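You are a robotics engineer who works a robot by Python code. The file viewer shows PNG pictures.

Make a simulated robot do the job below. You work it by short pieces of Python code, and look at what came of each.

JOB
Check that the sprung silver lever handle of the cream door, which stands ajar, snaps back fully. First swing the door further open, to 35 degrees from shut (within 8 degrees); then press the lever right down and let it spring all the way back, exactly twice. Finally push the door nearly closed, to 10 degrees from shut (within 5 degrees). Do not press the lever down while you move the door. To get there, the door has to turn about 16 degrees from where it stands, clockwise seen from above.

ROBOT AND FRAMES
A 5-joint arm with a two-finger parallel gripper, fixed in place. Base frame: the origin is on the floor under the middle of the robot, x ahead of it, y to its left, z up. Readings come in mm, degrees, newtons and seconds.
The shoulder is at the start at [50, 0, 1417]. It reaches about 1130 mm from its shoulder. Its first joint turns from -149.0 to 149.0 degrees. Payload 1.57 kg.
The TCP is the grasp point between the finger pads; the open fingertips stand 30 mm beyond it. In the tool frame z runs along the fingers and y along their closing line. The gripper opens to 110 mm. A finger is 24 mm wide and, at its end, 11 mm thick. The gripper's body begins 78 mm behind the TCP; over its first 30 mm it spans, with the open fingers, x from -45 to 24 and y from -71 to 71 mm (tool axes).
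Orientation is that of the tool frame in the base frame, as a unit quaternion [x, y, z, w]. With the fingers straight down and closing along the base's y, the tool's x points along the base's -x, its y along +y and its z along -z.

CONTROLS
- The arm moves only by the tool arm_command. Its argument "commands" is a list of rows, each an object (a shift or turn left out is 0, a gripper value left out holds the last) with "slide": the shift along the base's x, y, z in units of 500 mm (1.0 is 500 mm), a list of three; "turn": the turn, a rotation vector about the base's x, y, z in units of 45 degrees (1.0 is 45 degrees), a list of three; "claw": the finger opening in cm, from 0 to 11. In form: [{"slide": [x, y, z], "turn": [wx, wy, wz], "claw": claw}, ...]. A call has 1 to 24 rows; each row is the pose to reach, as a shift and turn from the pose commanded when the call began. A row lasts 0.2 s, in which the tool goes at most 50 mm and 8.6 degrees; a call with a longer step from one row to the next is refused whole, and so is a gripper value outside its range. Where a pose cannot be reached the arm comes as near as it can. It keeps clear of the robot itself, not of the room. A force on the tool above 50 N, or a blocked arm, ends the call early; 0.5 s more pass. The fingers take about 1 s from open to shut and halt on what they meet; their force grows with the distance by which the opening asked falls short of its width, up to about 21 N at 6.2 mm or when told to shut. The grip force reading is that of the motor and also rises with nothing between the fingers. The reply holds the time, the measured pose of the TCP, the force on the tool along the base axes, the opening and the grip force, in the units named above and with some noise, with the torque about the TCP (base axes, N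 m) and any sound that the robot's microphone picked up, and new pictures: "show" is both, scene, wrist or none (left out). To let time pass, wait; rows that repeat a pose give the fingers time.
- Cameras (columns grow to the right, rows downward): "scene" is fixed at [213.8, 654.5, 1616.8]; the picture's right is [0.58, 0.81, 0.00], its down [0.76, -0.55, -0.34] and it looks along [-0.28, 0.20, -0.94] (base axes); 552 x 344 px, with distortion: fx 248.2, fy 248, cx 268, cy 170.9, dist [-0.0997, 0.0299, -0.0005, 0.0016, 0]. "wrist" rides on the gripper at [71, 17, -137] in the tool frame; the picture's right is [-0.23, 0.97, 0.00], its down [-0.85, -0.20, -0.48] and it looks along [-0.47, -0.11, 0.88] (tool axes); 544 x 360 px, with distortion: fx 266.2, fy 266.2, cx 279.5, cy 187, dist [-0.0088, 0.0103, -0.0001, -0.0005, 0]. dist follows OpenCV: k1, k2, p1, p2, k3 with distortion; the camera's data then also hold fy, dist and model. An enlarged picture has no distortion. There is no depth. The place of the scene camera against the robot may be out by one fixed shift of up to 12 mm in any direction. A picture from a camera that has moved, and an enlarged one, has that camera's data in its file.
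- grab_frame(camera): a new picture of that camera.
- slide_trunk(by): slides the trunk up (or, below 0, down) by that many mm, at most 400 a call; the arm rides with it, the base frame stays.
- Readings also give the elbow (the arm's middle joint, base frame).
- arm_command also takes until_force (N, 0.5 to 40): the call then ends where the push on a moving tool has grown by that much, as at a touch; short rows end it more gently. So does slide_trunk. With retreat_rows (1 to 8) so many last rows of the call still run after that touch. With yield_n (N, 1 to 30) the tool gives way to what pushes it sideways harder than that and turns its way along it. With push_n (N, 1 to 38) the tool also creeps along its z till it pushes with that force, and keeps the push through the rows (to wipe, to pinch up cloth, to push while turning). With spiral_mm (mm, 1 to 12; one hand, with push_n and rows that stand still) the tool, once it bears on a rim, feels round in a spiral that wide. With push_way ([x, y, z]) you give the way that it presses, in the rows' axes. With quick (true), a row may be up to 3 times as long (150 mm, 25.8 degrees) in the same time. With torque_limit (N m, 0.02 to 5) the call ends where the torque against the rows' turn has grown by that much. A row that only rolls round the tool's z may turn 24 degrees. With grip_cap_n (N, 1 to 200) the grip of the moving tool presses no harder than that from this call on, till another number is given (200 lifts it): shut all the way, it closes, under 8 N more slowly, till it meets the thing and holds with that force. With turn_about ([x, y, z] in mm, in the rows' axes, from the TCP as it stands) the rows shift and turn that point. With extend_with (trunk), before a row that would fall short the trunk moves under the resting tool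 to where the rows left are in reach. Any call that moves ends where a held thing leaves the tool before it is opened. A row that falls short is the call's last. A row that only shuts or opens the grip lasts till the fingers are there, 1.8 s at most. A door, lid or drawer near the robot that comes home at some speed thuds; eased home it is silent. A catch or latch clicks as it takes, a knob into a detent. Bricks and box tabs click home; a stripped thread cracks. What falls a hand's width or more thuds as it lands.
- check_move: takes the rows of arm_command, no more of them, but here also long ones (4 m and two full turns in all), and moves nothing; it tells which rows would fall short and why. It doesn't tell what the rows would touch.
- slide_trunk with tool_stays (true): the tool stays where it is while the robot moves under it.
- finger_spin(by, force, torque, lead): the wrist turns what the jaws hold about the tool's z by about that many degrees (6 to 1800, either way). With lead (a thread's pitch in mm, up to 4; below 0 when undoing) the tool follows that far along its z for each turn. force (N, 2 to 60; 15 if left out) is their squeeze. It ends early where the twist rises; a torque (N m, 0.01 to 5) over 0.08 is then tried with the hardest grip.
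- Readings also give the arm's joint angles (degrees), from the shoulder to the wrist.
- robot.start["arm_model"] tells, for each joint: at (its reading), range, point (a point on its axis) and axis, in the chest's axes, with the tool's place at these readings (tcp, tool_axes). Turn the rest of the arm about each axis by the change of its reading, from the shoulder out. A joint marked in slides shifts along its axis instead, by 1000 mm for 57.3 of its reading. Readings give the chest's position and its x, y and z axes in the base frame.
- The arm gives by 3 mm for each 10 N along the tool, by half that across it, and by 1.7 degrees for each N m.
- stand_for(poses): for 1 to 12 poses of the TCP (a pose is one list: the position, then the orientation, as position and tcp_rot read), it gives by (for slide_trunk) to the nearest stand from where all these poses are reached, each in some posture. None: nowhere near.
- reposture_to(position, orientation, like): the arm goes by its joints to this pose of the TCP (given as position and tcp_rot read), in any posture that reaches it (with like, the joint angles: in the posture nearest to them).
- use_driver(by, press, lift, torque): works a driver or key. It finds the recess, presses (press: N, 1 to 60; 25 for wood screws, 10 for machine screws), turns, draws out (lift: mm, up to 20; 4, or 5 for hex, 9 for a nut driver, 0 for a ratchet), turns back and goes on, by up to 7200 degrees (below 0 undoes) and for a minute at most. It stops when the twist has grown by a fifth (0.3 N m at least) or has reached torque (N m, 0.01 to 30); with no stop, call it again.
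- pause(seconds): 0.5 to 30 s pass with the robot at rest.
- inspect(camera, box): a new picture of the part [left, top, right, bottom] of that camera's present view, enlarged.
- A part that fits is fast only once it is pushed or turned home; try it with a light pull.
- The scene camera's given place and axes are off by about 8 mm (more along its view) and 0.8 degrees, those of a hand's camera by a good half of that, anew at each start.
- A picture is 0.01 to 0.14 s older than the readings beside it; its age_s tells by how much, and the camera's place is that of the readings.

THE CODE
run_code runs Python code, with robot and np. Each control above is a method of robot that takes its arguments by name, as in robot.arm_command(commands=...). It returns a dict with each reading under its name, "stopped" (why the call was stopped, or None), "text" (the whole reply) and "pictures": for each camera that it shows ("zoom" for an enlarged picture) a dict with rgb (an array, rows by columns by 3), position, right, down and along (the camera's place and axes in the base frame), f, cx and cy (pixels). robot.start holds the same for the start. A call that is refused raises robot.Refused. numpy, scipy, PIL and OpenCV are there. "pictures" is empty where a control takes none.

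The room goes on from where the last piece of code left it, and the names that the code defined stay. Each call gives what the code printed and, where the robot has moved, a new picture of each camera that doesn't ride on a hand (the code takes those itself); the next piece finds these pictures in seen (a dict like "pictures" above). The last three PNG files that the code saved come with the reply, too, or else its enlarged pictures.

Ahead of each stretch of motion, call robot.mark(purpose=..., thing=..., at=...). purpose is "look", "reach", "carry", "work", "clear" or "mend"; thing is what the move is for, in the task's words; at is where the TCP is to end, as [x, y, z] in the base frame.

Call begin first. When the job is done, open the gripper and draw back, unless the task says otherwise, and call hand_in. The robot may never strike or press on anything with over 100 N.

Request:
begin()

```text
The code runs in /workdir/runs/start0.
t: 0.0
position: [-202.2, 553.6, 1178.3]
tcp_rot: [0.0, 1.0, 0.0, 0.0]
ft_force: [-0.4, -0.2, 1.2]
moment: [-0.04, 0.01, -0.02]
gripper_width: 110.1
grasp_force: 0.1
joint angles: [-114.5, 0.0, 0.0, 5.1, 0.0, -90.0, 114.5]
elbow: [-161.6, 462.1, 1415.2]
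trunk travel left (down, up): [-912.0, 58.0]
chest position: [-0.0, 0.3, 1416.8]
chest axes: [[1.0, 0.0, 0.0003], [0.0, 1.0, -0.0001], [-0.0003, 0.0001, 1.0]]
at 0 s; pictures: scene
```

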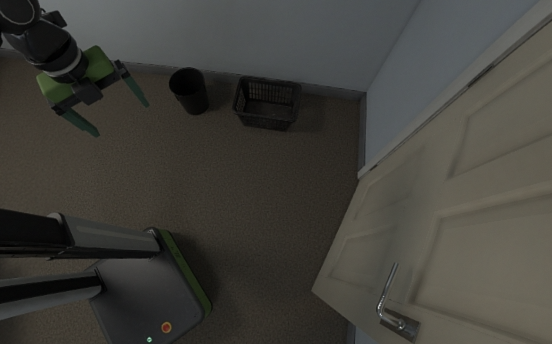

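```python
import json
s=robot.start
for k,v in s.items():
    if k=='pictures':
        for c,p in v.items():
            print(c,{kk:(vv if kk!='rgb' else vv.shape) for kk,vv in p.items()})
    else: print(k,v)
from PIL import Image
def save(p,name,scale=1,gain=1.0):
    a=np.clip(p['rgb'].astype(float)*gain,0,255).astype(np.uint8)
    im=Image.fromarray(a)
    if scale!=1: im=im.resize((int(im.width*scale),int(im.height*scale)),Image.LANCZOS)
    im.save(name)
sc=robot.grab_frame(camera='scene')['pictures']['scene']
wr=robot.grab_frame(camera='wrist')['pictures']['wrist']
print({kk:(vv if kk!='rgb' else vv.shape) for kk,vv in wr.items()})
save(sc,'sc.png',2.5,1.7); save(wr,'wr.png',2,1.3)
```

```text
stopped None
text t: 0.0
position: [-202.2, 553.6, 1178.3]
tcp_rot: [0.0, 1.0, 0.0, 0.0]
ft_force: [-0.4, -0.2, 1.2]
moment: [-0.04, 0.01, -0.02]
gripper_width: 110.1
grasp_force: 0.1
joint angles: [-114.5, 0.0, 0.0, 5.1, 0.0, -90.0, 114.5]
elbow: [-161.6, 462.1, 1415.2]
trunk travel left (down, up): [-912.0, 58.0]
chest position: [-0.0, 0.3, 1416.8]
chest axes: [[1.0, 0.0, 0.0003], [0.0, 1.0, -0.0001], [-0.0003, 0.0001, 1.0]]
t 0.0
position [-202.2, 553.6, 1178.3]
tcp_rot [0.0, 1.0, 0.0, 0.0]
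ft_force [-0.4, -0.2, 1.2]
moment [-0.04, 0.01, -0.02]
gripper_width 110.1
grasp_force 0.1
joint angles [-114.5, 0.0, 0.0, 5.1, 0.0, -90.0, 114.5]
elbow [-161.6, 462.1, 1415.2]
trunk travel left (down, up) [-912.0, 58.0]
chest position [-0.0, 0.3, 1416.8]
chest axes [[1.0, 0.0, 0.0003], [0.0, 1.0, -0.0001], [-0.0003, 0.0001, 1.0]]
scene {'position': array([ 213.8,  654.5, 1616.8]), 'right': array([0.5814, 0.8136, 0.    ]), 'down': array([ 0.7646, -0.5463, -0.3418]), 'along': array([-0.2781,  0.1987, -0.9398]), 'f': 248.2, 'cx': 268.0, 'cy': 170.9, 'fy': 248.0, 'dist': array([-0.0997,  0.0299, -0.0005,  0.0016,  0.    ]), 'model': 'radial', 'age_s': 0.083, 'rgb': (344, 552, 3)}
wrist {'position': array([-272.8,  570.2, 1314.1]), 'right': array([2.259e-01, 9.742e-01, 3.000e-04]), 'down': array([ 0.8556, -0.1985,  0.478 ]), 'along': array([ 0.4657, -0.1077, -0.8784]), 'f': 266.2, 'cx': 279.5, 'cy': 187.0, 'fy': 266.2, 'dist': array([-0.0088,  0.0103, -0.0001, -0.0005,  0.    ]), 'model': 'radial', 'age_s': 0.02, 'rgb': (360, 544, 3)}
arm_model {'at': [-114.51, 0.0, 0.0, 5.08, 0.01, -90.0, 114.51], 'range': [[-147.0, 147.0], [0.0, 0.0], [0.0, 0.0], [0.0, 22.0], [-164.0, 164.0], [-115.0, 115.0], [-172.0, 172.0]], 'point': [[50.4, -0.1, -109.9], [50.4, -0.1, 0.1], [-115.6, 363.9, 0.2], [-160.6, 462.7, 0.2], [-160.6, 462.7, 0.2], [-202.1, 553.7, 0.2], [-202.1, 553.7, -64.8]], 'axis': [[-0.0003, 0.0001, -1.0], [0.0, 0.0, 0.0], [0.0, 0.0, 0.0], [-0.4149, 0.9099, 0.0002], [-0.4149, 0.9099, 0.0002], [0.9099, 0.4149, -0.0004], [-0.0004, 0.0, -1.0]], 'slides': [False, False, False, True, False, False, False], 'tcp': [-202.2, 553.7, -237.8], 'tool_axes': [[-1.0, 0.0, 0.0004], [-0.0001, 1.0, 0.0], [-0.0004, 0.0, -1.0]]}
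{'position': array([-272.8,  570.2, 1314.1]), 'right': array([2.259e-01, 9.742e-01, 3.000e-04]), 'down': array([ 0.8556, -0.1985,  0.478 ]), 'along': array([ 0.4657, -0.1077, -0.8784]), 'f': 266.2, 'cx': 279.5, 'cy': 187.0, 'fy': 266.2, 'dist': array([-0.0088,  0.0103, -0.0001, -0.0005,  0.    ]), 'model': 'radial', 'age_s': 0.02, 'rgb': (360, 544, 3)}
at 0 s; pictures: sc.png, wr.png
```

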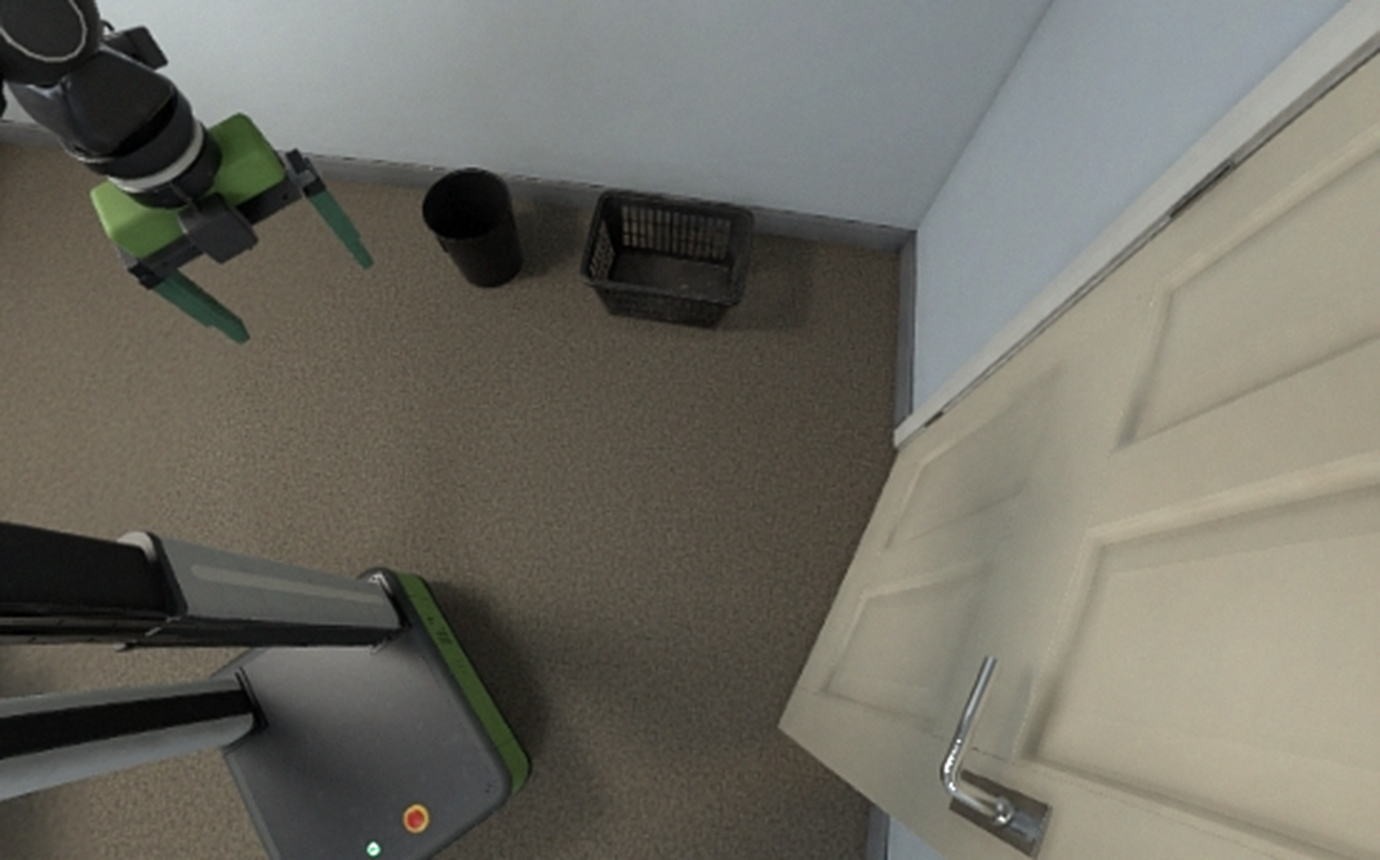

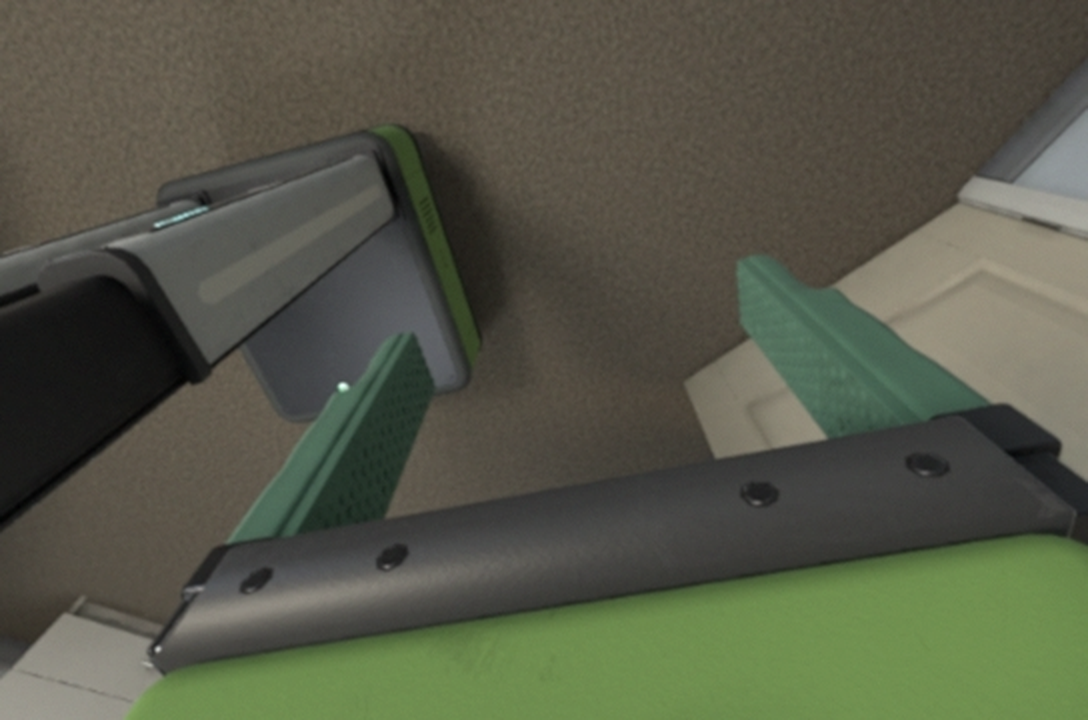

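```python
import cv2
def ray(p,u,v):
    K=np.array([[p['f'],0,p['cx']],[0,p.get('fy',p['f']),p['cy']],[0,0,1]],float)
    d=p.get('dist',None)
    if d is not None:
        xy=cv2.undistortPointsIter(np.array([[[u,v]]],float),K,np.array(d,float),None,None,(3,100,1e-10))[0,0]
    else: xy=((u-p['cx'])/p['f'],(v-p['cy'])/p.get('fy',p['f']))
    r=np.array(p['right'])*xy[0]+np.array(p['down'])*xy[1]+np.array(p['along'])
    return np.array(p['position'],float), r/np.linalg.norm(r)
def atz(p,u,v,z):
    o,r=ray(p,u,v); return o+r*(z-o[2])/r[2]
def proj(p,X):
    X=np.atleast_2d(np.array(X,float))-np.array(p['position'])
    R=np.array([p['right'],p['down'],p['along']])
    c=X@R.T
    K=np.array([[p['f'],0,p['cx']],[0,p.get('fy',p['f']),p['cy']],[0,0,1]],float)
    d=p.get('dist',None)
    d=np.zeros(5) if d is None else np.array(d,float)
    return cv2.projectPoints(c,np.zeros(3),np.zeros(3),K,d)[0][:,0]
z1=robot.inspect(camera='scene',box=[340,250,460,344])['pictures']['zoom']
z2=robot.inspect(camera='scene',box=[320,70,420,200])['pictures']['zoom']
z3=robot.inspect(camera='scene',box=[280,250,400,344])['pictures']['zoom']
for z in (z1,z2,z3): print({kk:(vv if kk!='rgb' else vv.shape) for kk,vv in z.items()})
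save(z1,'z1.png',1,1.7);save(z2,'z2.png',1,1.9);save(z3,'z3.png',1,1.9)
```

```text
{'position': array([ 213.8,  654.5, 1616.8]), 'right': array([0.5814, 0.8136, 0.    ]), 'down': array([ 0.7646, -0.5463, -0.3418]), 'along': array([-0.2781,  0.1987, -0.9398]), 'f': 802.6, 'cx': -177.7, 'cy': -260.6, 'age_s': 0.083, 'rgb': (347, 552, 3)}
{'position': array([ 213.8,  654.5, 1616.8]), 'right': array([0.5814, 0.8136, 0.    ]), 'down': array([ 0.7646, -0.5463, -0.3418]), 'along': array([-0.2781,  0.1987, -0.9398]), 'f': 632.7, 'cx': 6.6, 'cy': 269.5, 'age_s': 0.083, 'rgb': (347, 552, 3)}
{'position': array([ 213.8,  654.5, 1616.8]), 'right': array([0.5814, 0.8136, 0.    ]), 'down': array([ 0.7646, -0.5463, -0.3418]), 'along': array([-0.2781,  0.1987, -0.9398]), 'f': 819.0, 'cx': 24.1, 'cy': -264.2, 'age_s': 0.083, 'rgb': (347, 552, 3)}
at 0 s; pictures: z1.png, z2.png, z3.png
```

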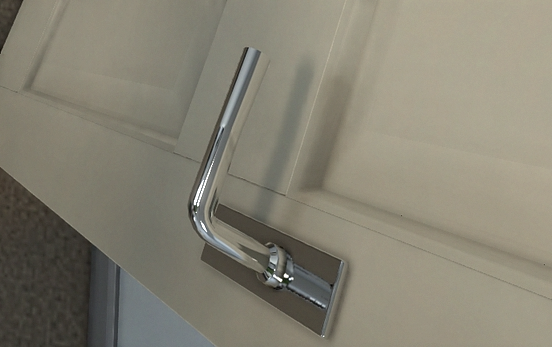

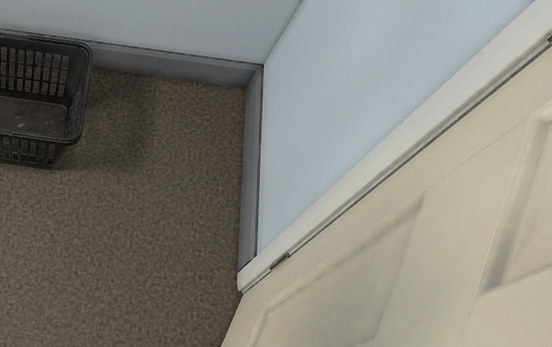

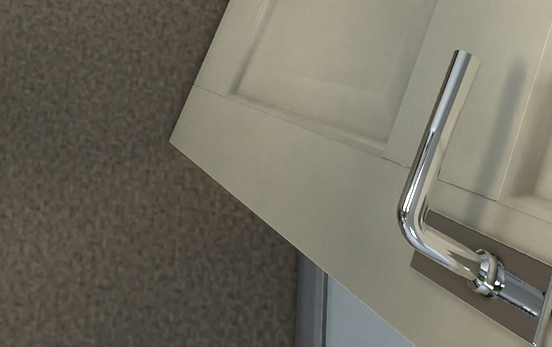

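```python
np.set_printoptions(precision=1,suppress=True)
for z in (0,8):
    A=atz(z3,169,142,z); H=atz(z2,243,294,z)
    print('free',A,'hinge',H,np.linalg.norm(A-H),np.degrees(np.arctan2(*(A-H)[1::-1])))
w1=atz(z2,246,88,0);w2=atz(z2,238,270,0);w3=atz(z3,300,255,0);w4=atz(z3,295,345,0)
print(w1,w2,w3,w4, np.degrees(np.arctan2(*(w4-w1)[1::-1])), np.degrees(np.arctan2(*(w2-w1)[1::-1])))
print('wrist', atz(wr,685/2,382/2,8), atz(wr,960/2,203/2,8))
for z in (900,950,1000,1050,1100):
    print(z,'tip',atz(z1,253,50,z),'bend',atz(z1,198,222,z),'base',atz(z1,281,268,z))
z4=robot.inspect(camera='wrist',box=[450,60,544,130])['pictures']['zoom']
z5=robot.inspect(camera='wrist',box=[320,160,410,230])['pictures']['zoom']
z6=robot.inspect(camera='scene',box=[440,30,530,110])['pictures']['zoom']
save(z4,'z4.png',2,1.3);save(z5,'z5.png',2,1.3);save(z6,'z6.png',2,1.7)
```

```text
free [511.1 759.    0. ] hinge [ 160.8 1471.4    0. ] 793.8971895051632 -63.81457977835504
free [509.6 758.5   8. ] hinge [ 161.  1467.4    8. ] 789.9689500716888 -63.81457977835504
[-319.1 1928.5   -0. ] [ 102.3 1507.3    0. ] [776.5 831.3   0. ] [867.7 737.7   0. ] -45.09417958335447 -44.989315528131364
wrist [524.9 750.2   8. ] [ 184.1 1445.6    8. ]
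900 tip [434.3 937.9 900. ] bend [497.8 811.6 900. ] base [557.  841.5 900. ]
950 tip [418.9 918.1 950. ] bend [478.  800.7 950. ] base [533.1 828.4 950. ]
1000 tip [ 403.5  898.4 1000. ] bend [ 458.2  789.7 1000. ] base [ 509.1  815.4 1000. ]
1050 tip [ 388.2  878.6 1050. ] bend [ 438.4  778.7 1050. ] base [ 485.2  802.4 1050. ]
1100 tip [ 372.8  858.8 1100. ] bend [ 418.6  767.8 1100. ] base [ 461.2  789.3 1100. ]
at 0 s; pictures: z4.png, z5.png, z6.png
```

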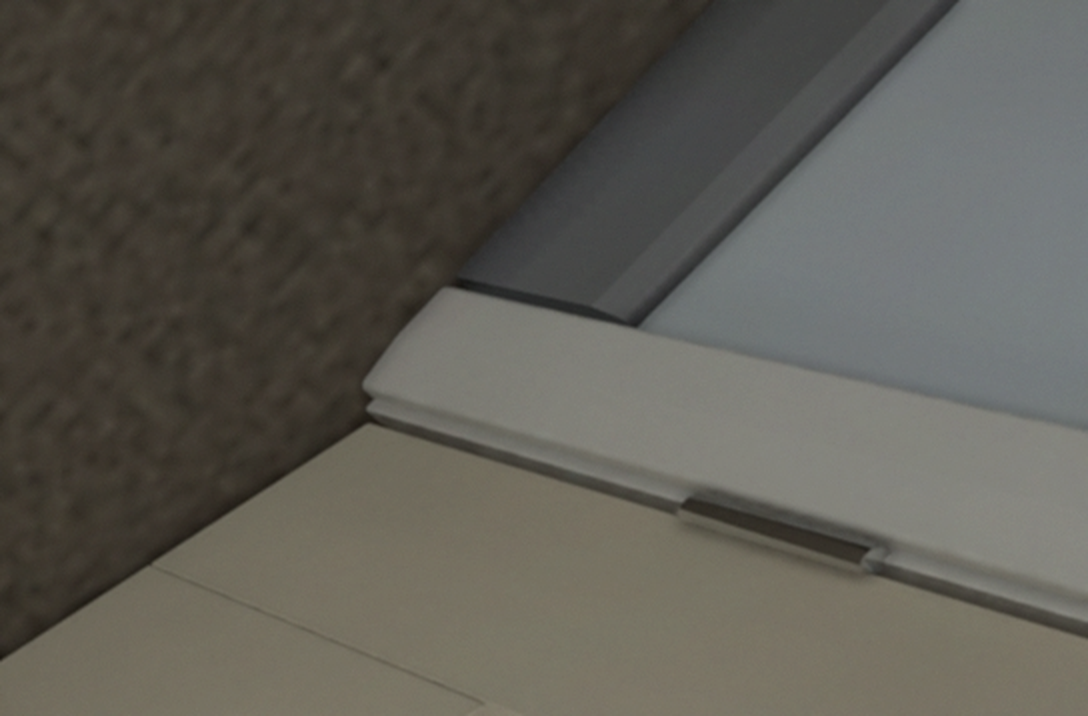

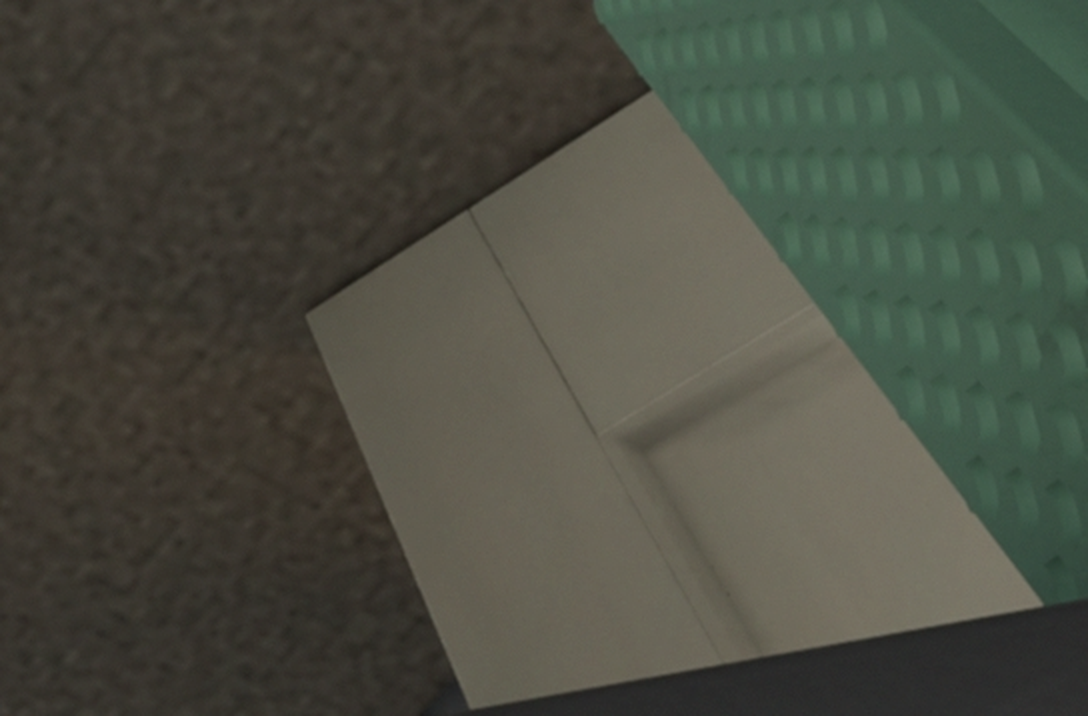

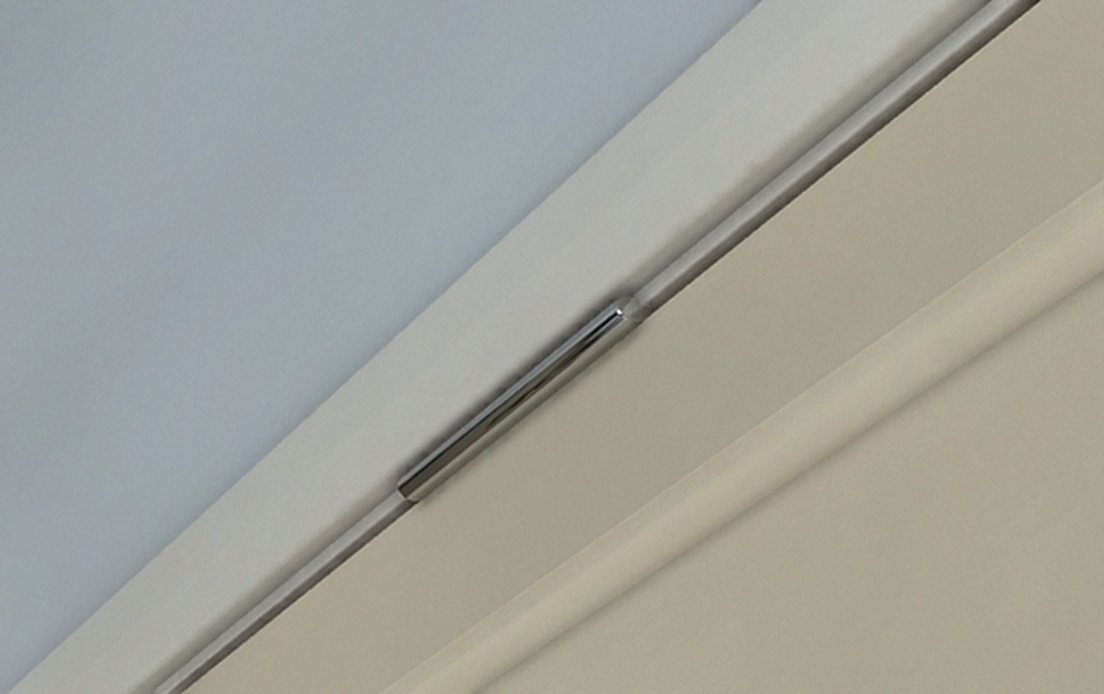

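```python
from scipy.spatial.transform import Rotation as Rot, Slerp
print('wrist hinge corner',atz(z4,367/2,423/2,8),'free',atz(z5,305/2,315/2,8))
A=atz(z3,169,142,8); H=atz(z2,243,294,8)
d=(A-H)/np.linalg.norm(A-H); n=np.array([d[1],-d[0],0])
print(d,n)
def atplane(p,u,v,P0,n,off=0):
    o,r=ray(p,u,v); return o+r*((P0+n*off-o)@n)/(r@n)
for nm,uv in dict(p1=(218,204),p2=(201,258),p3=(341,260),p4=(323,336),col=(281,268)).items():
    for off in (4,8,14):
        X=atplane(z1,*uv,A,n,off); print(nm,off,X,(X-H)@d)
def Rtool(theta,roll=0):
    # theta: door opening; tool z into the door, y down
    a=np.radians(-45-theta+90)
    z=np.array([np.cos(a),np.sin(a),0]); y=np.array([0,0,-1.]); x=np.cross(y,z)
    return Rot.from_matrix(np.c_[x,y,z])*Rot.from_rotvec([0,0,np.radians(roll)])
poses=[[275,764,1065,*Rtool(19).as_quat()],[410,830,1065,*Rtool(19).as_quat()],[233,790,1065,*Rtool(35).as_quat()],[505,875,1065,*Rtool(10).as_quat()]]
poses=[[float(v) for v in p] for p in poses]
print(robot.stand_for(poses=poses))
print(robot.stand_for(poses=poses+[[233.,790,1000,*[float(v) for v in Rtool(35).as_quat()]]]))
for dz in (-20,-40,-60,-100,-200):
    print(dz,robot.check_move(commands=[{'slide':[0,0,dz/500]}])['text'])
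```

```text
wrist hinge corner [ 182.9 1442.5    8. ] free [522.7 746.1   8. ]
[ 0.4 -0.9  0. ] [-0.9 -0.4  0. ]
p1 4 [475.4 819.  957.1] 720.6048785616417
p1 8 [472.  816.8 965.6] 721.0230190172578
p1 14 [466.9 813.6 978.5] 721.650229700682
p2 4 [492.2 784.9 957.8] 758.589177911864
p2 8 [488.6 783.2 966.3] 758.5129700940404
p2 14 [483.1 780.6 979.2] 758.398658367305
p3 4 [ 475.9  818.  1103.9] 721.7227555696078
p3 8 [ 472.5  815.8 1110.6] 722.1263473675348
p3 14 [ 467.4  812.6 1120.6] 722.7317350644253
p4 4 [ 493.1  782.9 1106. ] 760.761214641062
p4 8 [ 489.5  781.3 1112.7] 760.6567387591883
p4 14 [ 484.1  778.7 1122.7] 760.5000249363779
col 4 [ 483.9  801.7 1052.6] 739.8622915166901
col 8 [ 480.4  799.8 1060. ] 740.0298055553893
col 14 [ 475.1  796.9 1071. ] 740.2810766134382
{'stopped': None, 'text': 'by: None', 'by': None, 'pictures': {}}
{'stopped': None, 'text': 'by: None', 'by': None, 'pictures': {}}
-20 would fall short: row 1 (row 1: the arm can't take that pose from this posture; short by 20.0 mm and 0.0 degrees; no clear posture reaches the last pose from here; with extend_with the robot looks for a place from which the rows are in reach)
-40 would fall short: row 1 (row 1: the arm can't take that pose from this posture; short by 40.0 mm and 0.0 degrees; no clear posture reaches the last pose from here; with extend_with the robot looks for a place from which the rows are in reach)
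-60 would fall short: row 1 (row 1: the arm can't take that pose from this posture; short by 60.0 mm and 0.0 degrees; no clear posture reaches the last pose from here; with extend_with the robot looks for a place from which the rows are in reach)
-100 would fall short: row 1 (row 1: the arm can't take that pose from this posture; short by 100.0 mm and 0.0 degrees; the last pose is in reach with the trunk moved by -100.0 mm; with extend_with the robot looks for a place from which the rows are in reach)
-200 would fall short: row 1 (row 1: the arm can't take that pose from this posture; short by 200.0 mm and 0.0 degrees; the last pose is in reach with the trunk moved by -200.0 mm; with extend_with the robot looks for a place from which the rows are in reach)
at 0 s; pictures: scene
```

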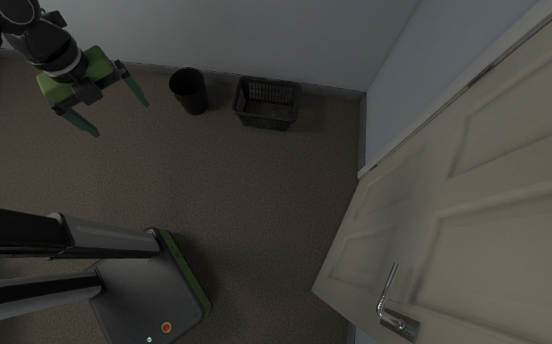

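```python
from scipy.optimize import least_squares
def adj(p,dl):
    # dl: shift (cam axes) and rotvec deg (cam axes)
    q={k:v for k,v in p.items() if k!='rgb'}
    R=np.array([p['right'],p['down'],p['along']]).T
    R2=R@Rot.from_rotvec(np.radians(dl[3:6])).as_matrix()
    q['position']=np.array(p['position'])+R@dl[:3]
    q['right'],q['down'],q['along']=R2.T
    return q
def vline_res(p,uv,xy):
    o,r=ray(p,*uv); m=np.array([-(xy[1]-o[1]),xy[0]-o[0],0]); m/=np.linalg.norm(m)
    return (r@m)*250
def pt_res(p,uv,X):
    return (proj(p,X)[0]-np.array(uv))*250/p['f']
def res(x):
    ds,dw=x[:6],x[6:12]; Hh=np.r_[x[12:14],x[16]]; Aa=np.r_[x[14:16],x[16]]
    r=[]
    r+=list(pt_res(adj(z3,ds),(169,142),Aa)/0.3)+list(pt_res(adj(z2,ds),(243,294),Hh)/0.5)
    r+=list(pt_res(adj(z5,dw),(305/2,315/2),Aa)/0.2)+list(pt_res(adj(z4,dw),(367/2,423/2),Hh)/0.2)
    r+=[vline_res(adj(z3,ds),(415,346),Aa)/0.3, vline_res(adj(z6,ds),(1040/2,1/2),Hh)/0.3,vline_res(adj(z6,ds),(175/2,692/2),Hh)/0.3]
    r+=[vline_res(adj(z5,dw),(470/2,708/2),Aa)/0.2,vline_res(adj(z4,dw),(1086/2,638/2),Hh)/0.2]
    r+=list(ds[:3]/8)+list(ds[3:]/0.6)+list(dw[:3]/3.5)+list(dw[3:]/0.35)+[(x[16]-8)/3]
    return np.array(r)
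x0=np.r_[np.zeros(12),H[:2],A[:2],8]
sol=least_squares(res,x0); x=sol.x
np.set_printoptions(precision=2,suppress=True)
print(x,res(x)); 
H=np.r_[x[12:14],0];A=np.r_[x[14:16],0]; d=(A-H)/np.linalg.norm(A-H); n=np.array([d[1],-d[0],0])
print(np.linalg.norm(A-H),np.degrees(np.arctan2(d[1],d[0])))
q=adj(z1,x[:6])
for nm,uv in dict(p1=(218,204),p2=(201,258),p3=(341,260),p4=(323,336),p3b=(347,262),col=(281,268),col2=(274,265)).items():
    for off in (0,6,12):
        X=atplane(q,*uv,A,n,off); print(nm,off,X,(X-H)@d)
for z in (1040,1050,1060,1070,1080):
    T=atz(q,253,50,z);B=atz(q,203,195,z);C=atz(q,281,268,z)
    print(z,[(round((X-H)@d),round((X-H)@n)) for X in (T,B,C)],T,B)
```

```text
[   1.46    0.63    9.12   -0.96    0.29    0.16   -0.44    1.31   -1.69
   -0.22    0.18    0.05  190.49 1449.57  533.12  749.54    7.69] [ 0.11 -0.45 -0.39  0.81 -0.19  0.3   0.18 -0.19 -0.04 -0.74  1.    0.06
  0.03  0.18  0.08  1.14 -1.6   0.49  0.27 -0.13  0.37 -0.48 -0.64  0.5
  0.15 -0.1 ]
779.3806174156167 -63.92086350584245
p1 0 [497.17 822.98 923.06] 697.6148357308522
p1 6 [491.98 819.96 935.57] 698.0501835047653
p1 12 [486.78 816.93 948.08] 698.4855312786784
p2 0 [514.59 787.4  924.07] 737.2337377422232
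p2 6 [509.07 785.02 936.56] 736.9454589868084
p2 12 [503.56 782.64 949.05] 736.6571802313935
p3 0 [ 496.76  823.83 1073.42] 696.6712948353548
p3 6 [ 491.57  820.79 1083.18] 697.1238760808894
p3 12 [ 486.38  817.74 1092.95] 697.576457326424
p4 0 [ 514.75  787.08 1075.97] 737.5882315110855
p4 6 [ 509.23  784.71 1085.69] 737.2934780407592
p4 12 [ 503.71  782.33 1095.41] 736.9987245704328
p3b 0 [ 496.58  824.19 1078.8 ] 696.2744069012749
p3b 6 [ 491.4   821.14 1088.47] 696.7342371775421
p3b 12 [ 486.21  818.09 1098.14] 697.1940674538092
col 0 [ 505.43  806.11 1020.89] 716.3972817444552
col 6 [ 500.08  803.39 1031.61] 716.4895741702616
col 12 [ 494.73  800.67 1042.34] 716.5818665960682
col2 0 [ 505.62  805.72 1012.89] 716.8360837782228
col2 6 [ 500.27  803.01 1023.76] 716.9203616257184
col2 12 [ 494.92  800.29 1034.63] 717.0046394732141
1040 [(605, 65), (701, 66), (717, 11)] [ 397.76  877.77 1040.  ] [ 439.5  790.6 1040. ]
1050 [(607, 70), (702, 71), (717, 16)] [ 394.5   873.88 1050.  ] [ 435.51  788.25 1050.  ]
1060 [(609, 74), (702, 75), (717, 22)] [ 391.24  870.   1060.  ] [ 431.51  785.9  1060.  ]
1070 [(611, 79), (702, 80), (717, 27)] [ 387.98  866.11 1070.  ] [ 427.52  783.55 1070.  ]
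1080 [(613, 84), (703, 85), (717, 33)] [ 384.72  862.23 1080.  ] [ 423.52  781.2  1080.  ]
at 0 s; pictures: none, as the robot has not moved
```

```python
LOG=[]
def show(r):
    global last
    last=r; LOG.append(r)
    print(r['text'])
robot.mark(purpose='reach',thing='silver lever handle',at=[-202.2,553.6,802.3])
r=robot.slide_trunk(by=-376); show(r)
w2=robot.grab_frame(camera='wrist')['pictures']['wrist']; save(w2,'w2.png',2,1.3)
```

```text
t: 4.7
position: [-202.7, 553.9, 802.4]
tcp_rot: [0.0, 1.0, 0.0, 0.0]
ft_force: [0.6, 0.2, -0.3]
moment: [-0.01, -0.02, 0.01]
gripper_width: 110.1
grasp_force: 0.0
joint angles: [-114.6, 0.0, 0.0, 5.1, 0.0, -90.0, 114.6]
elbow: [-162.0, 463.1, 1043.0]
trunk travel left (down, up): [-536.0, 434.0]
chest position: [-0.7, 0.2, 1039.7]
chest axes: [[1.0, 0.0, 0.0003], [0.0, 1.0, -0.0001], [-0.0003, 0.0001, 1.0]]
at 5 s; pictures: scene, w2.png
```

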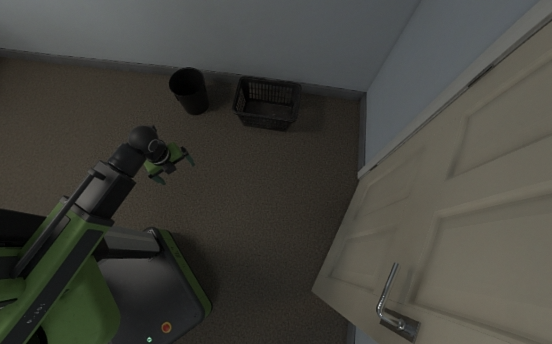

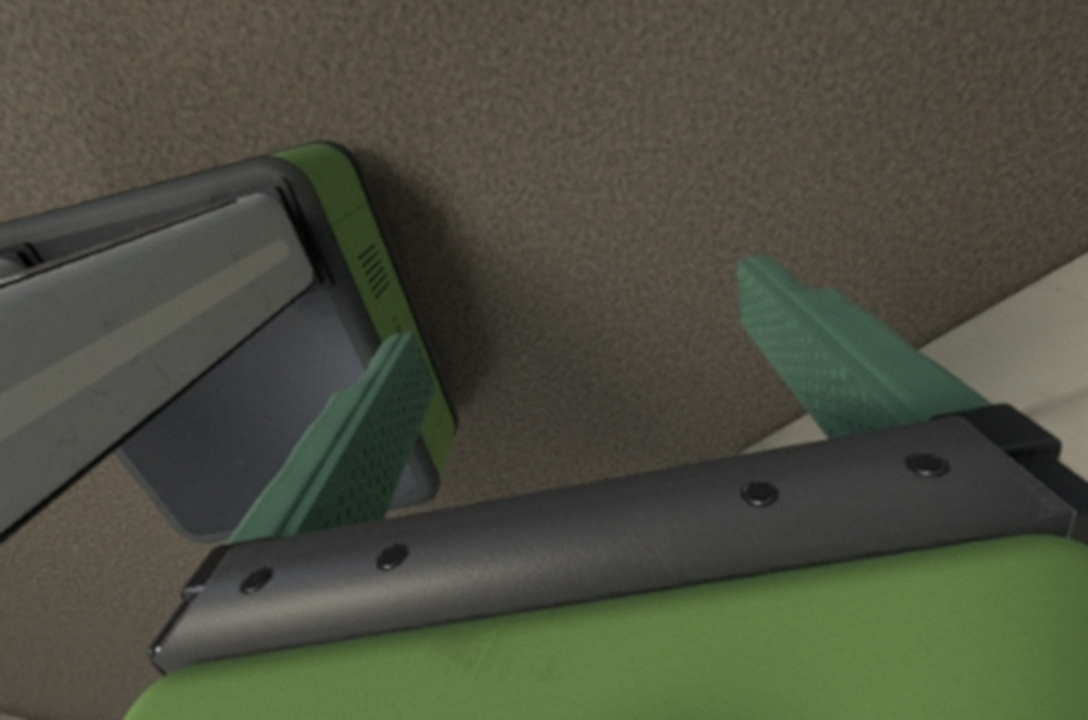

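```python
LT=238.0
WALL=-45.0
def dn(theta):
    a=np.radians(WALL-theta); d=np.array([np.cos(a),np.sin(a),0]); return d,np.array([d[1],-d[0],0])
def doorpt(theta,s,off,z):
    d,n=dn(theta); return np.r_[H[:2],0]+d*s+n*off+[0,0,z]
cmdP=np.array(last['position'],float); cmdR=Rot.from_quat(last['tcp_rot'])
def mkrows(poses,claws=None):
    rows=[]
    for i,(P,R) in enumerate(poses):
        row={'slide':[float(v) for v in (P-cmdP)/500],'turn':[float(v) for v in np.degrees((R*cmdR.inv()).as_rotvec())/45]}
        if claws is not None: row['claw']=float(claws[i] if hasattr(claws,'__len__') else claws)
        rows.append(row)
    return rows
def steps(poses):
    ps=[(cmdP,cmdR)]+list(poses)
    return max(np.linalg.norm(b[0]-a[0]) for a,b in zip(ps,ps[1:])),max(np.degrees((b[1]*a[1].inv()).magnitude()) for a,b in zip(ps,ps[1:]))
def ease(N,k=3):
    v=np.minimum(1,np.minimum(np.arange(1,N+1),np.arange(N,0,-1))/k); return np.cumsum(v)/v.sum()
def path(P1,R1,N,k=3,P0=None,R0=None):
    P0=cmdP if P0 is None else P0; R0=cmdR if R0 is None else R0
    W0=P0-LT*R0.apply([0,0,1]); W1=P1-LT*R1.apply([0,0,1])
    sl=Slerp([0,1],Rot.concatenate([R0,R1])); out=[]
    for t in ease(N,k):
        R=sl(min(t,1)); out.append((W0+(W1-W0)*t+LT*R.apply([0,0,1]),R))
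    return out
def ik(P,R):
    W=P-LT*R.apply([0,0,1]); v=W[:2]-[50,0]; a=np.arctan2(v[1],v[0])
    Rl=Rot.from_rotvec([0,0,-a])*R; z=Rl.apply([0,0,1])
    q6=-np.degrees(np.arccos(z[0])); q5=np.degrees(np.arctan2(z[1],-z[2]))
    Rr=(Rot.from_rotvec([np.radians(q5),0,0])*Rot.from_rotvec([0,-np.radians(q6),0])).inv()*Rl; xx=Rr.apply([1,0,0])
    return np.array([-np.degrees(a),np.linalg.norm(v),W[2],q5,q6,np.degrees(np.arctan2(xx[1],-xx[2]))])
WZ=cmdP[2]+LT
P1=doorpt(19,645,185,WZ); R1=Rtool(19)
ps=path(P1,R1,19)
print(P1,steps(ps))
for P,R in ps: print(P,ik(P,R))
print(robot.check_move(commands=mkrows(ps))['text'])
```

```text
[ 306.97  788.75 1040.4 ] (np.float64(41.832527467323246), np.float64(7.999251808483077))
[-189.67  552.09  802.55] [-113.93  608.77 1040.4    -1.16  -91.67  112.19]
[-163.28  549.16  803.75] [-112.73  608.88 1040.4    -3.75  -94.81  107.4 ]
[-123.07  546.6   807.76] [-110.95  609.54 1040.4    -8.26  -98.99   99.91]
[-82.53 546.42 814.37] [-109.16  610.78 1040.4   -13.48 -102.41   92.04]
[-42.09 548.77 823.43] [-107.39  612.62 1040.4   -19.34 -104.95   83.82]
[ -2.22 553.75 834.78] [-105.63  615.03 1040.4   -25.69 -106.52   75.35]
[ 36.65 561.42 848.2 ] [-103.89  618.03 1040.4   -32.36 -107.06   66.78]
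[ 74.11 571.78 863.41] [-102.16  621.59 1040.4   -39.13 -106.53   58.3 ]
[109.76 584.78 880.14] [-100.45  625.71 1040.4   -45.81 -104.97   50.09]
[143.25 600.31 898.04] [ -98.77  630.37 1040.4   -52.23 -102.45   42.32]
[174.27 618.21 916.78] [ -97.12  635.57 1040.4   -58.27  -99.07   35.08]
[202.54 638.3  935.99] [ -95.49  641.29 1040.4   -63.87  -94.94   28.44]
[227.87 660.32 955.29] [ -93.89  647.52 1040.4   -69.05  -90.19   22.39]
[250.09 684.01 974.31] [ -92.32  654.25 1040.4   -73.81  -84.92   16.91]
[269.11 709.04 992.67] [ -90.79  661.45 1040.4   -78.22  -79.23   11.98]
[ 284.89  735.08 1010.03] [ -89.29  669.12 1040.4   -82.34  -73.2     7.53]
[ 297.48  761.77 1026.05] [ -87.83  677.23 1040.4   -86.24  -66.9     3.55]
[ 304.14  779.75 1035.82] [ -86.87  682.88 1040.4   -88.76  -62.59    1.14]
[ 306.97  788.75 1040.4 ] [ -86.4   685.77 1040.4   -90.    -60.4    -0.  ]
every row is in reach
at 5 s; pictures: scene
```

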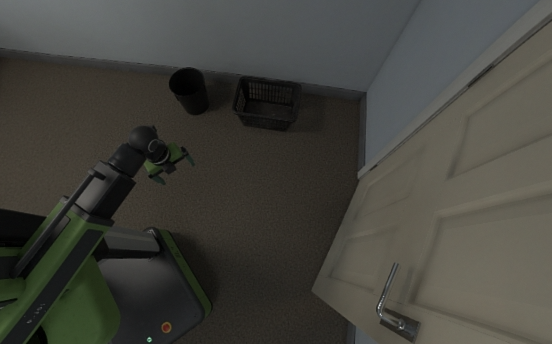

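```python
def go(poses,claws=None,**kw):
    global cmdP,cmdR
    r=robot.arm_command(commands=mkrows(poses,claws),**kw); show(r)
    if r['stopped'] is None: cmdP,cmdR=poses[-1][0].copy(),poses[-1][1]
    else: cmdP,cmdR=np.array(r['position'],float),Rot.from_quat(r['tcp_rot'])
    return r
robot.mark(purpose='reach',thing='silver lever handle',at=[float(v) for v in P1])
r=go(ps,np.linspace(11,7,len(ps)))
w3=robot.grab_frame(camera='wrist')['pictures']['wrist']; save(w3,'w3.png',2,1.1)
print({kk:vv for kk,vv in w3.items() if kk!='rgb'})
```

```text
t: 9.2
position: [308.0, 789.9, 1040.5]
tcp_rot: [0.6, -0.375, 0.373, -0.6]
ft_force: [-0.5, -0.6, 0.6]
moment: [0.02, -0.03, 0.0]
gripper_width: 69.1
grasp_force: 0.1
joint angles: [-86.4, 0.0, 0.0, 9.5, -89.8, -60.2, 0.0]
elbow: [87.8, 583.6, 1041.0]
joints allow a turn about the tool's z of: [170.0, -170.0]
trunk travel left (down, up): [-536.0, 434.0]
chest position: [0.2, -0.3, 1040.9]
chest axes: [[1.0, 0.0, 0.0002], [0.0, 1.0, -0.0001], [-0.0002, 0.0001, 1.0]]
{'position': array([ 215.8,  664.3, 1024.3]), 'right': array([-0.1 ,  0.2 , -0.97]), 'down': array([-0.81,  0.56,  0.2 ]), 'along': array([0.58, 0.81, 0.11]), 'f': 266.2, 'cx': 279.5, 'cy': 187.0, 'fy': 266.2, 'dist': array([-0.01,  0.01, -0.  , -0.  ,  0.  ]), 'model': 'radial', 'age_s': 0.03}
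at 9 s; pictures: scene, w3.png
```

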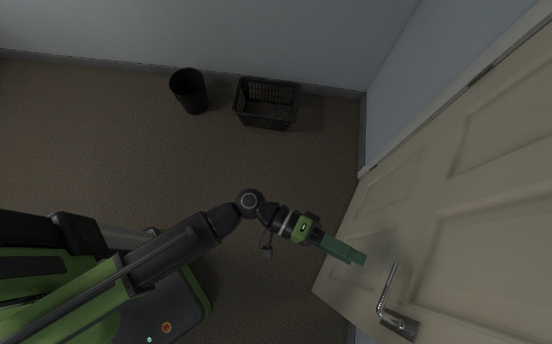

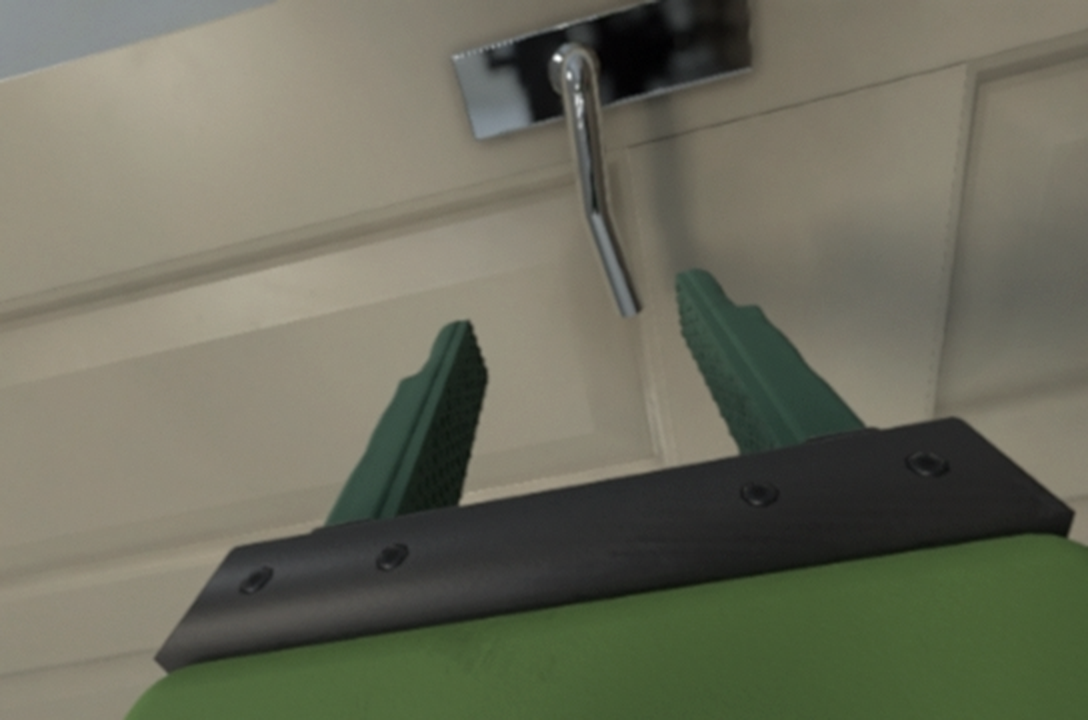

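```python
a1=robot.inspect(camera='wrist',box=[215,0,385,100])['pictures']['zoom']
a2=robot.inspect(camera='wrist',box=[215,10,385,175])['pictures']['zoom']
a3=robot.inspect(camera='scene',box=[330,240,430,344])['pictures']['zoom']
save(a1,'a1.png',2,1.3);save(a2,'a2.png',2,1.3);save(a3,'a3.png',2,1.7)
```

```text
at 9 s; pictures: a1.png, a2.png, a3.png
```

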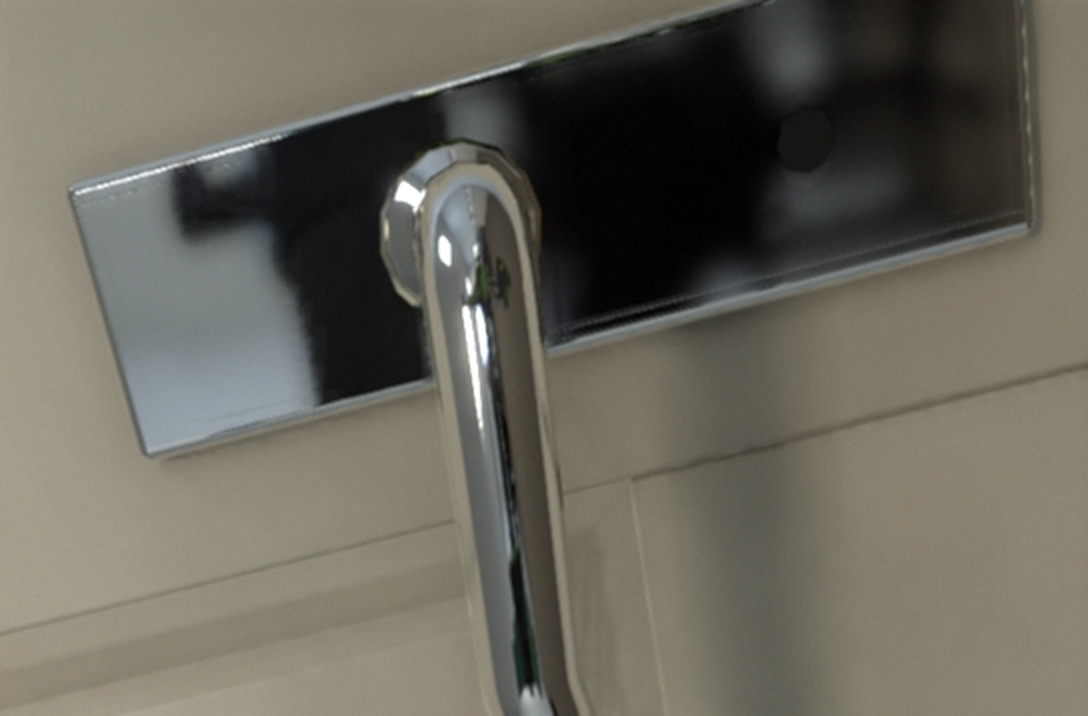

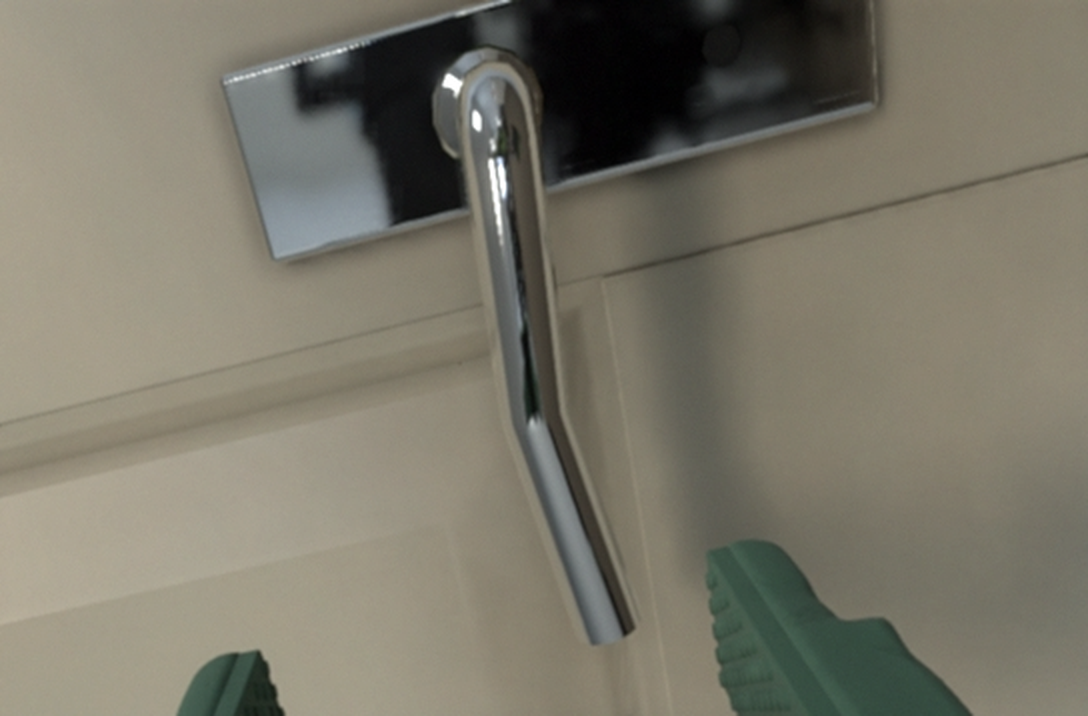

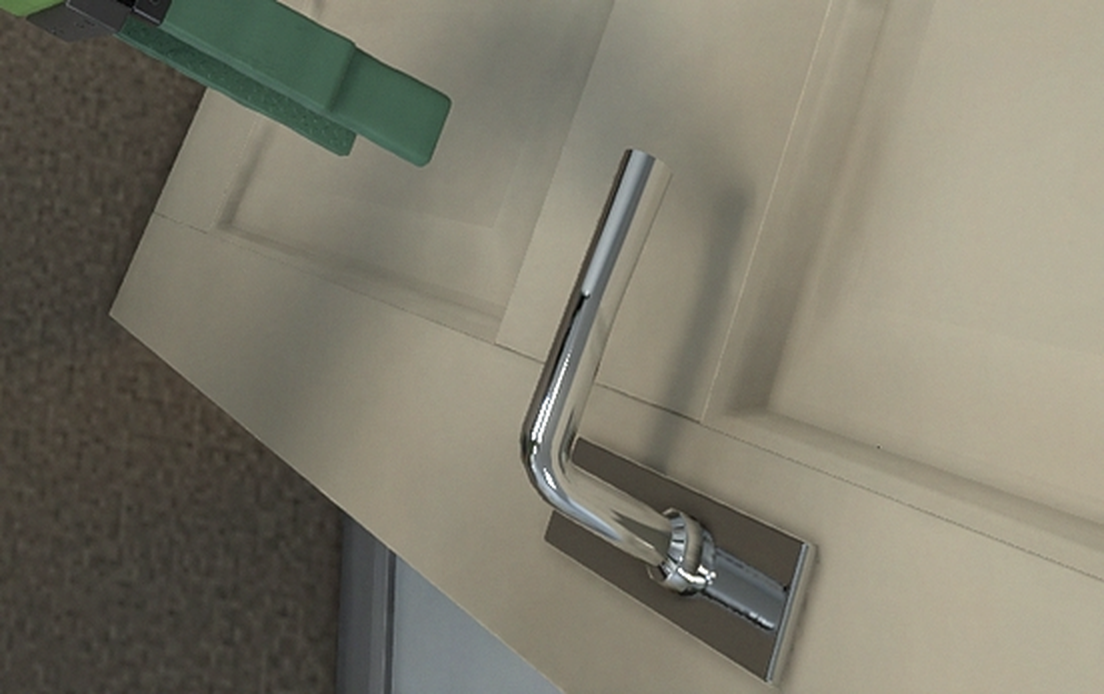

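```python
h=lambda u,v:(u/2-0.25,v/2-0.25)
M=dict(ptf=(a1,h(70,190),a3,h(770,681)),pth=(a1,h(145,455),a3,h(806,543)),pbh=(a1,h(1032,230),a3,h(580,437)),
       j1=(a1,h(631,478),a3,h(704,421)),j2=(w3,h(967,65),a3,h(497,343)),tip=(a2,h(610,636),a3,h(649,160)),kink=(a2,h(539,422),a3,h(596,302)),col=(a1,h(461,225),a3,h(672,551)))
names=list(M)
def tri(p,uv,q,uv2):
    o1,r1=ray(p,*uv);o2,r2=ray(q,*uv2)
    t=np.linalg.lstsq(np.c_[r1,-r2],o2-o1,rcond=None)[0]; a=o1+r1*t[0];b=o2+r2*t[1]
    return (a+b)/2,np.linalg.norm(a-b)
Pm=np.array(last['position']);Rm=Rot.from_quat(last['tcp_rot'])
for k in names: print(k,tri(*M[k]))
def res2(x):
    r=list(res(x[:17])); ds,dw=x[:6],x[6:12]
    Hh=np.r_[x[12:14],0];Aa=np.r_[x[14:16],0];d=(Aa-Hh)/np.linalg.norm(Aa-Hh);n=np.array([d[1],-d[0],0])
    for i,k in enumerate(names):
        X=x[17+3*i:20+3*i];p,uv,q,uv2=M[k]; sg=0.3 if k=='j1' else 0.6
        r+=list(pt_res(adj(p,dw),uv,X)/sg)+list(pt_res(adj(q,ds),uv2,X)/sg)
        if k[0]=='j': r.append((X-Hh)@n/1.0)
    r+=list(pt_res(adj(a3,ds),h(440,130),Pm+Rm.apply([0,-44.5,30]))/1.0)
    r+=list(pt_res(adj(a3,ds),h(346,156),Pm+Rm.apply([11,34.5,30]))/1.0)
    r+=[vline_res(adj(w3,dw),h(2,79),Aa)/0.7,vline_res(adj(w3,dw),h(275,2),Aa)/0.7]
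    return np.array(r)
sol=least_squares(res2,np.r_[x[:17],np.concatenate([tri(*M[k])[0] for k in names])]); X2=sol.x
print(X2[:17]);print(res2(X2))
ds,dw=X2[:6],X2[6:12]
H=np.r_[X2[12:14],0];A=np.r_[X2[14:16],0]; d=(A-H)/np.linalg.norm(A-H); n=np.array([d[1],-d[0],0])
ang0=np.degrees(np.arctan2(d[1],d[0]));print(np.linalg.norm(A-H),ang0)
PT={k:X2[17+3*i:20+3*i] for i,k in enumerate(names)}
DC={k:np.array([(X-H)@d,(X-H)@n,X[2]]) for k,X in PT.items()}
for k in names: print(k,PT[k],DC[k])
w1=atz(adj(z2,ds),246,88,0);w2_=atz(adj(z2,ds),238,270,0);w3_=atz(adj(z3,ds),300,255,0);w4=atz(adj(z3,ds),295,345,0)
print('wall',np.degrees(np.arctan2(*(w4-w1)[1::-1])), np.degrees(np.arctan2(*(w3_-w2_)[1::-1])))
offL=(DC['tip'][1]+DC['kink'][1])/2
for uv in [(467,180),(546,180),(487,310),(556,305),(512,425),(566,415),(583,643),(637,625)]:
    X=atplane(adj(a2,dw),*h(*uv),H,n,offL); print(uv,(X-H)@d,X[2])
```

```text
ptf (array([ 511.82,  786.84, 1074.61]), np.float64(8.686254120731443))
pth (array([ 493.85,  823.42, 1074.81]), np.float64(9.548454722090831))
pbh (array([491.35, 823.83, 924.31]), np.float64(10.721782033392781))
j1 (array([487.6 , 847.66, 993.26]), np.float64(11.534975011351209))
j2 (array([483.44, 847.26, 814.12]), np.float64(11.884824288558496))
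tip (array([ 406.53,  892.31, 1010.82]), np.float64(8.701522467295185))
kink (array([ 426.45,  837.74, 1018.14]), np.float64(8.299962171330948))
col (array([ 498.87,  802.52, 1014.43]), np.float64(9.59304921120184))
[  -4.68    3.57   15.24   -0.97    0.35    0.17   -3.65   -0.79   -0.15
   -0.26    0.1     0.04  188.36 1442.9   530.75  744.56    6.99]
[ 0.29 -0.14 -0.43  0.54  0.02  0.26  0.22 -0.32 -0.2  -0.6   0.92  0.3
  0.23 -0.58  0.45  1.9  -1.62  0.59  0.28 -1.04 -0.22 -0.04 -0.74  0.29
  0.11 -0.34 -0.05 -0.17  0.18 -0.28  0.03  0.11 -0.08  0.17 -0.03 -0.13
  0.14 -0.28  0.11  0.65 -0.62  1.1  -0.25 -0.06 -0.22  0.18 -0.56 -0.02
 -0.09 -0.41  0.07 -0.77 -0.1  -0.44  0.26 -0.88 -0.03 -0.1   0.11 -0.18
 -0.29  0.78  0.26 -0.03 -0.32  0.25]
777.7580771809444 -63.88137745466283
ptf [ 508.04  780.53 1076.62] [ 735.46    4.56 1076.62]
pth [ 489.94  815.81 1076.64] [ 695.82    5.27 1076.64]
pbh [490.01 816.75 928.78] [695.01   4.8  928.78]
j1 [484.69 839.08 996.88] [672.61  -0.25 996.88]
j2 [483.89 840.17 819.27] [671.28  -0.02 819.27]
tip [ 403.95  881.95 1014.28] [ 598.58   53.37 1014.28]
kink [ 423.96  829.69 1021.36] [ 654.31   58.41 1021.36]
col [ 496.08  795.75 1017.61] [ 716.53    8.6  1017.61]
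wall -45.07567476877295 -45.05517327444933
(467, 180) 703.8359096871645 1026.1234545269115
(546, 180) 700.173472972449 1010.5707016816034
(487, 310) 678.8730497550574 1027.5052759277607
(556, 305) 676.4817701707254 1013.042909735848
(512, 425) 654.1955287212055 1027.267674760176
(566, 415) 653.5697076744025 1015.1683990441131
(583, 643) 599.0552658908493 1021.132050651988
(637, 625) 600.6646353417448 1007.5505019053909
at 9 s; pictures: none, as the robot has not moved
```

```python
for dd in (np.zeros(6),dw):
    for uv in [(708,553),(260,651)]:
        o,r_=ray(adj(a2,dd),*h(*uv)); o=Rm.inv().apply(o-Pm); r_=Rm.inv().apply(r_)
        print(o+r_*(30-o[2])/r_[2])
f1=robot.inspect(camera='wrist',box=[190,120,390,260])['pictures']['zoom']; save(f1,'f1.png',2,1.6)
TH0=WALL-ang0; print(TH0)
```

```text
[10.34 41.06 30.  ]
[ 10.47 -29.43  30.  ]
[11.08 37.84 30.  ]
[ 11.21 -32.66  30.  ]
18.881377454662832
at 9 s; pictures: f1.png
```

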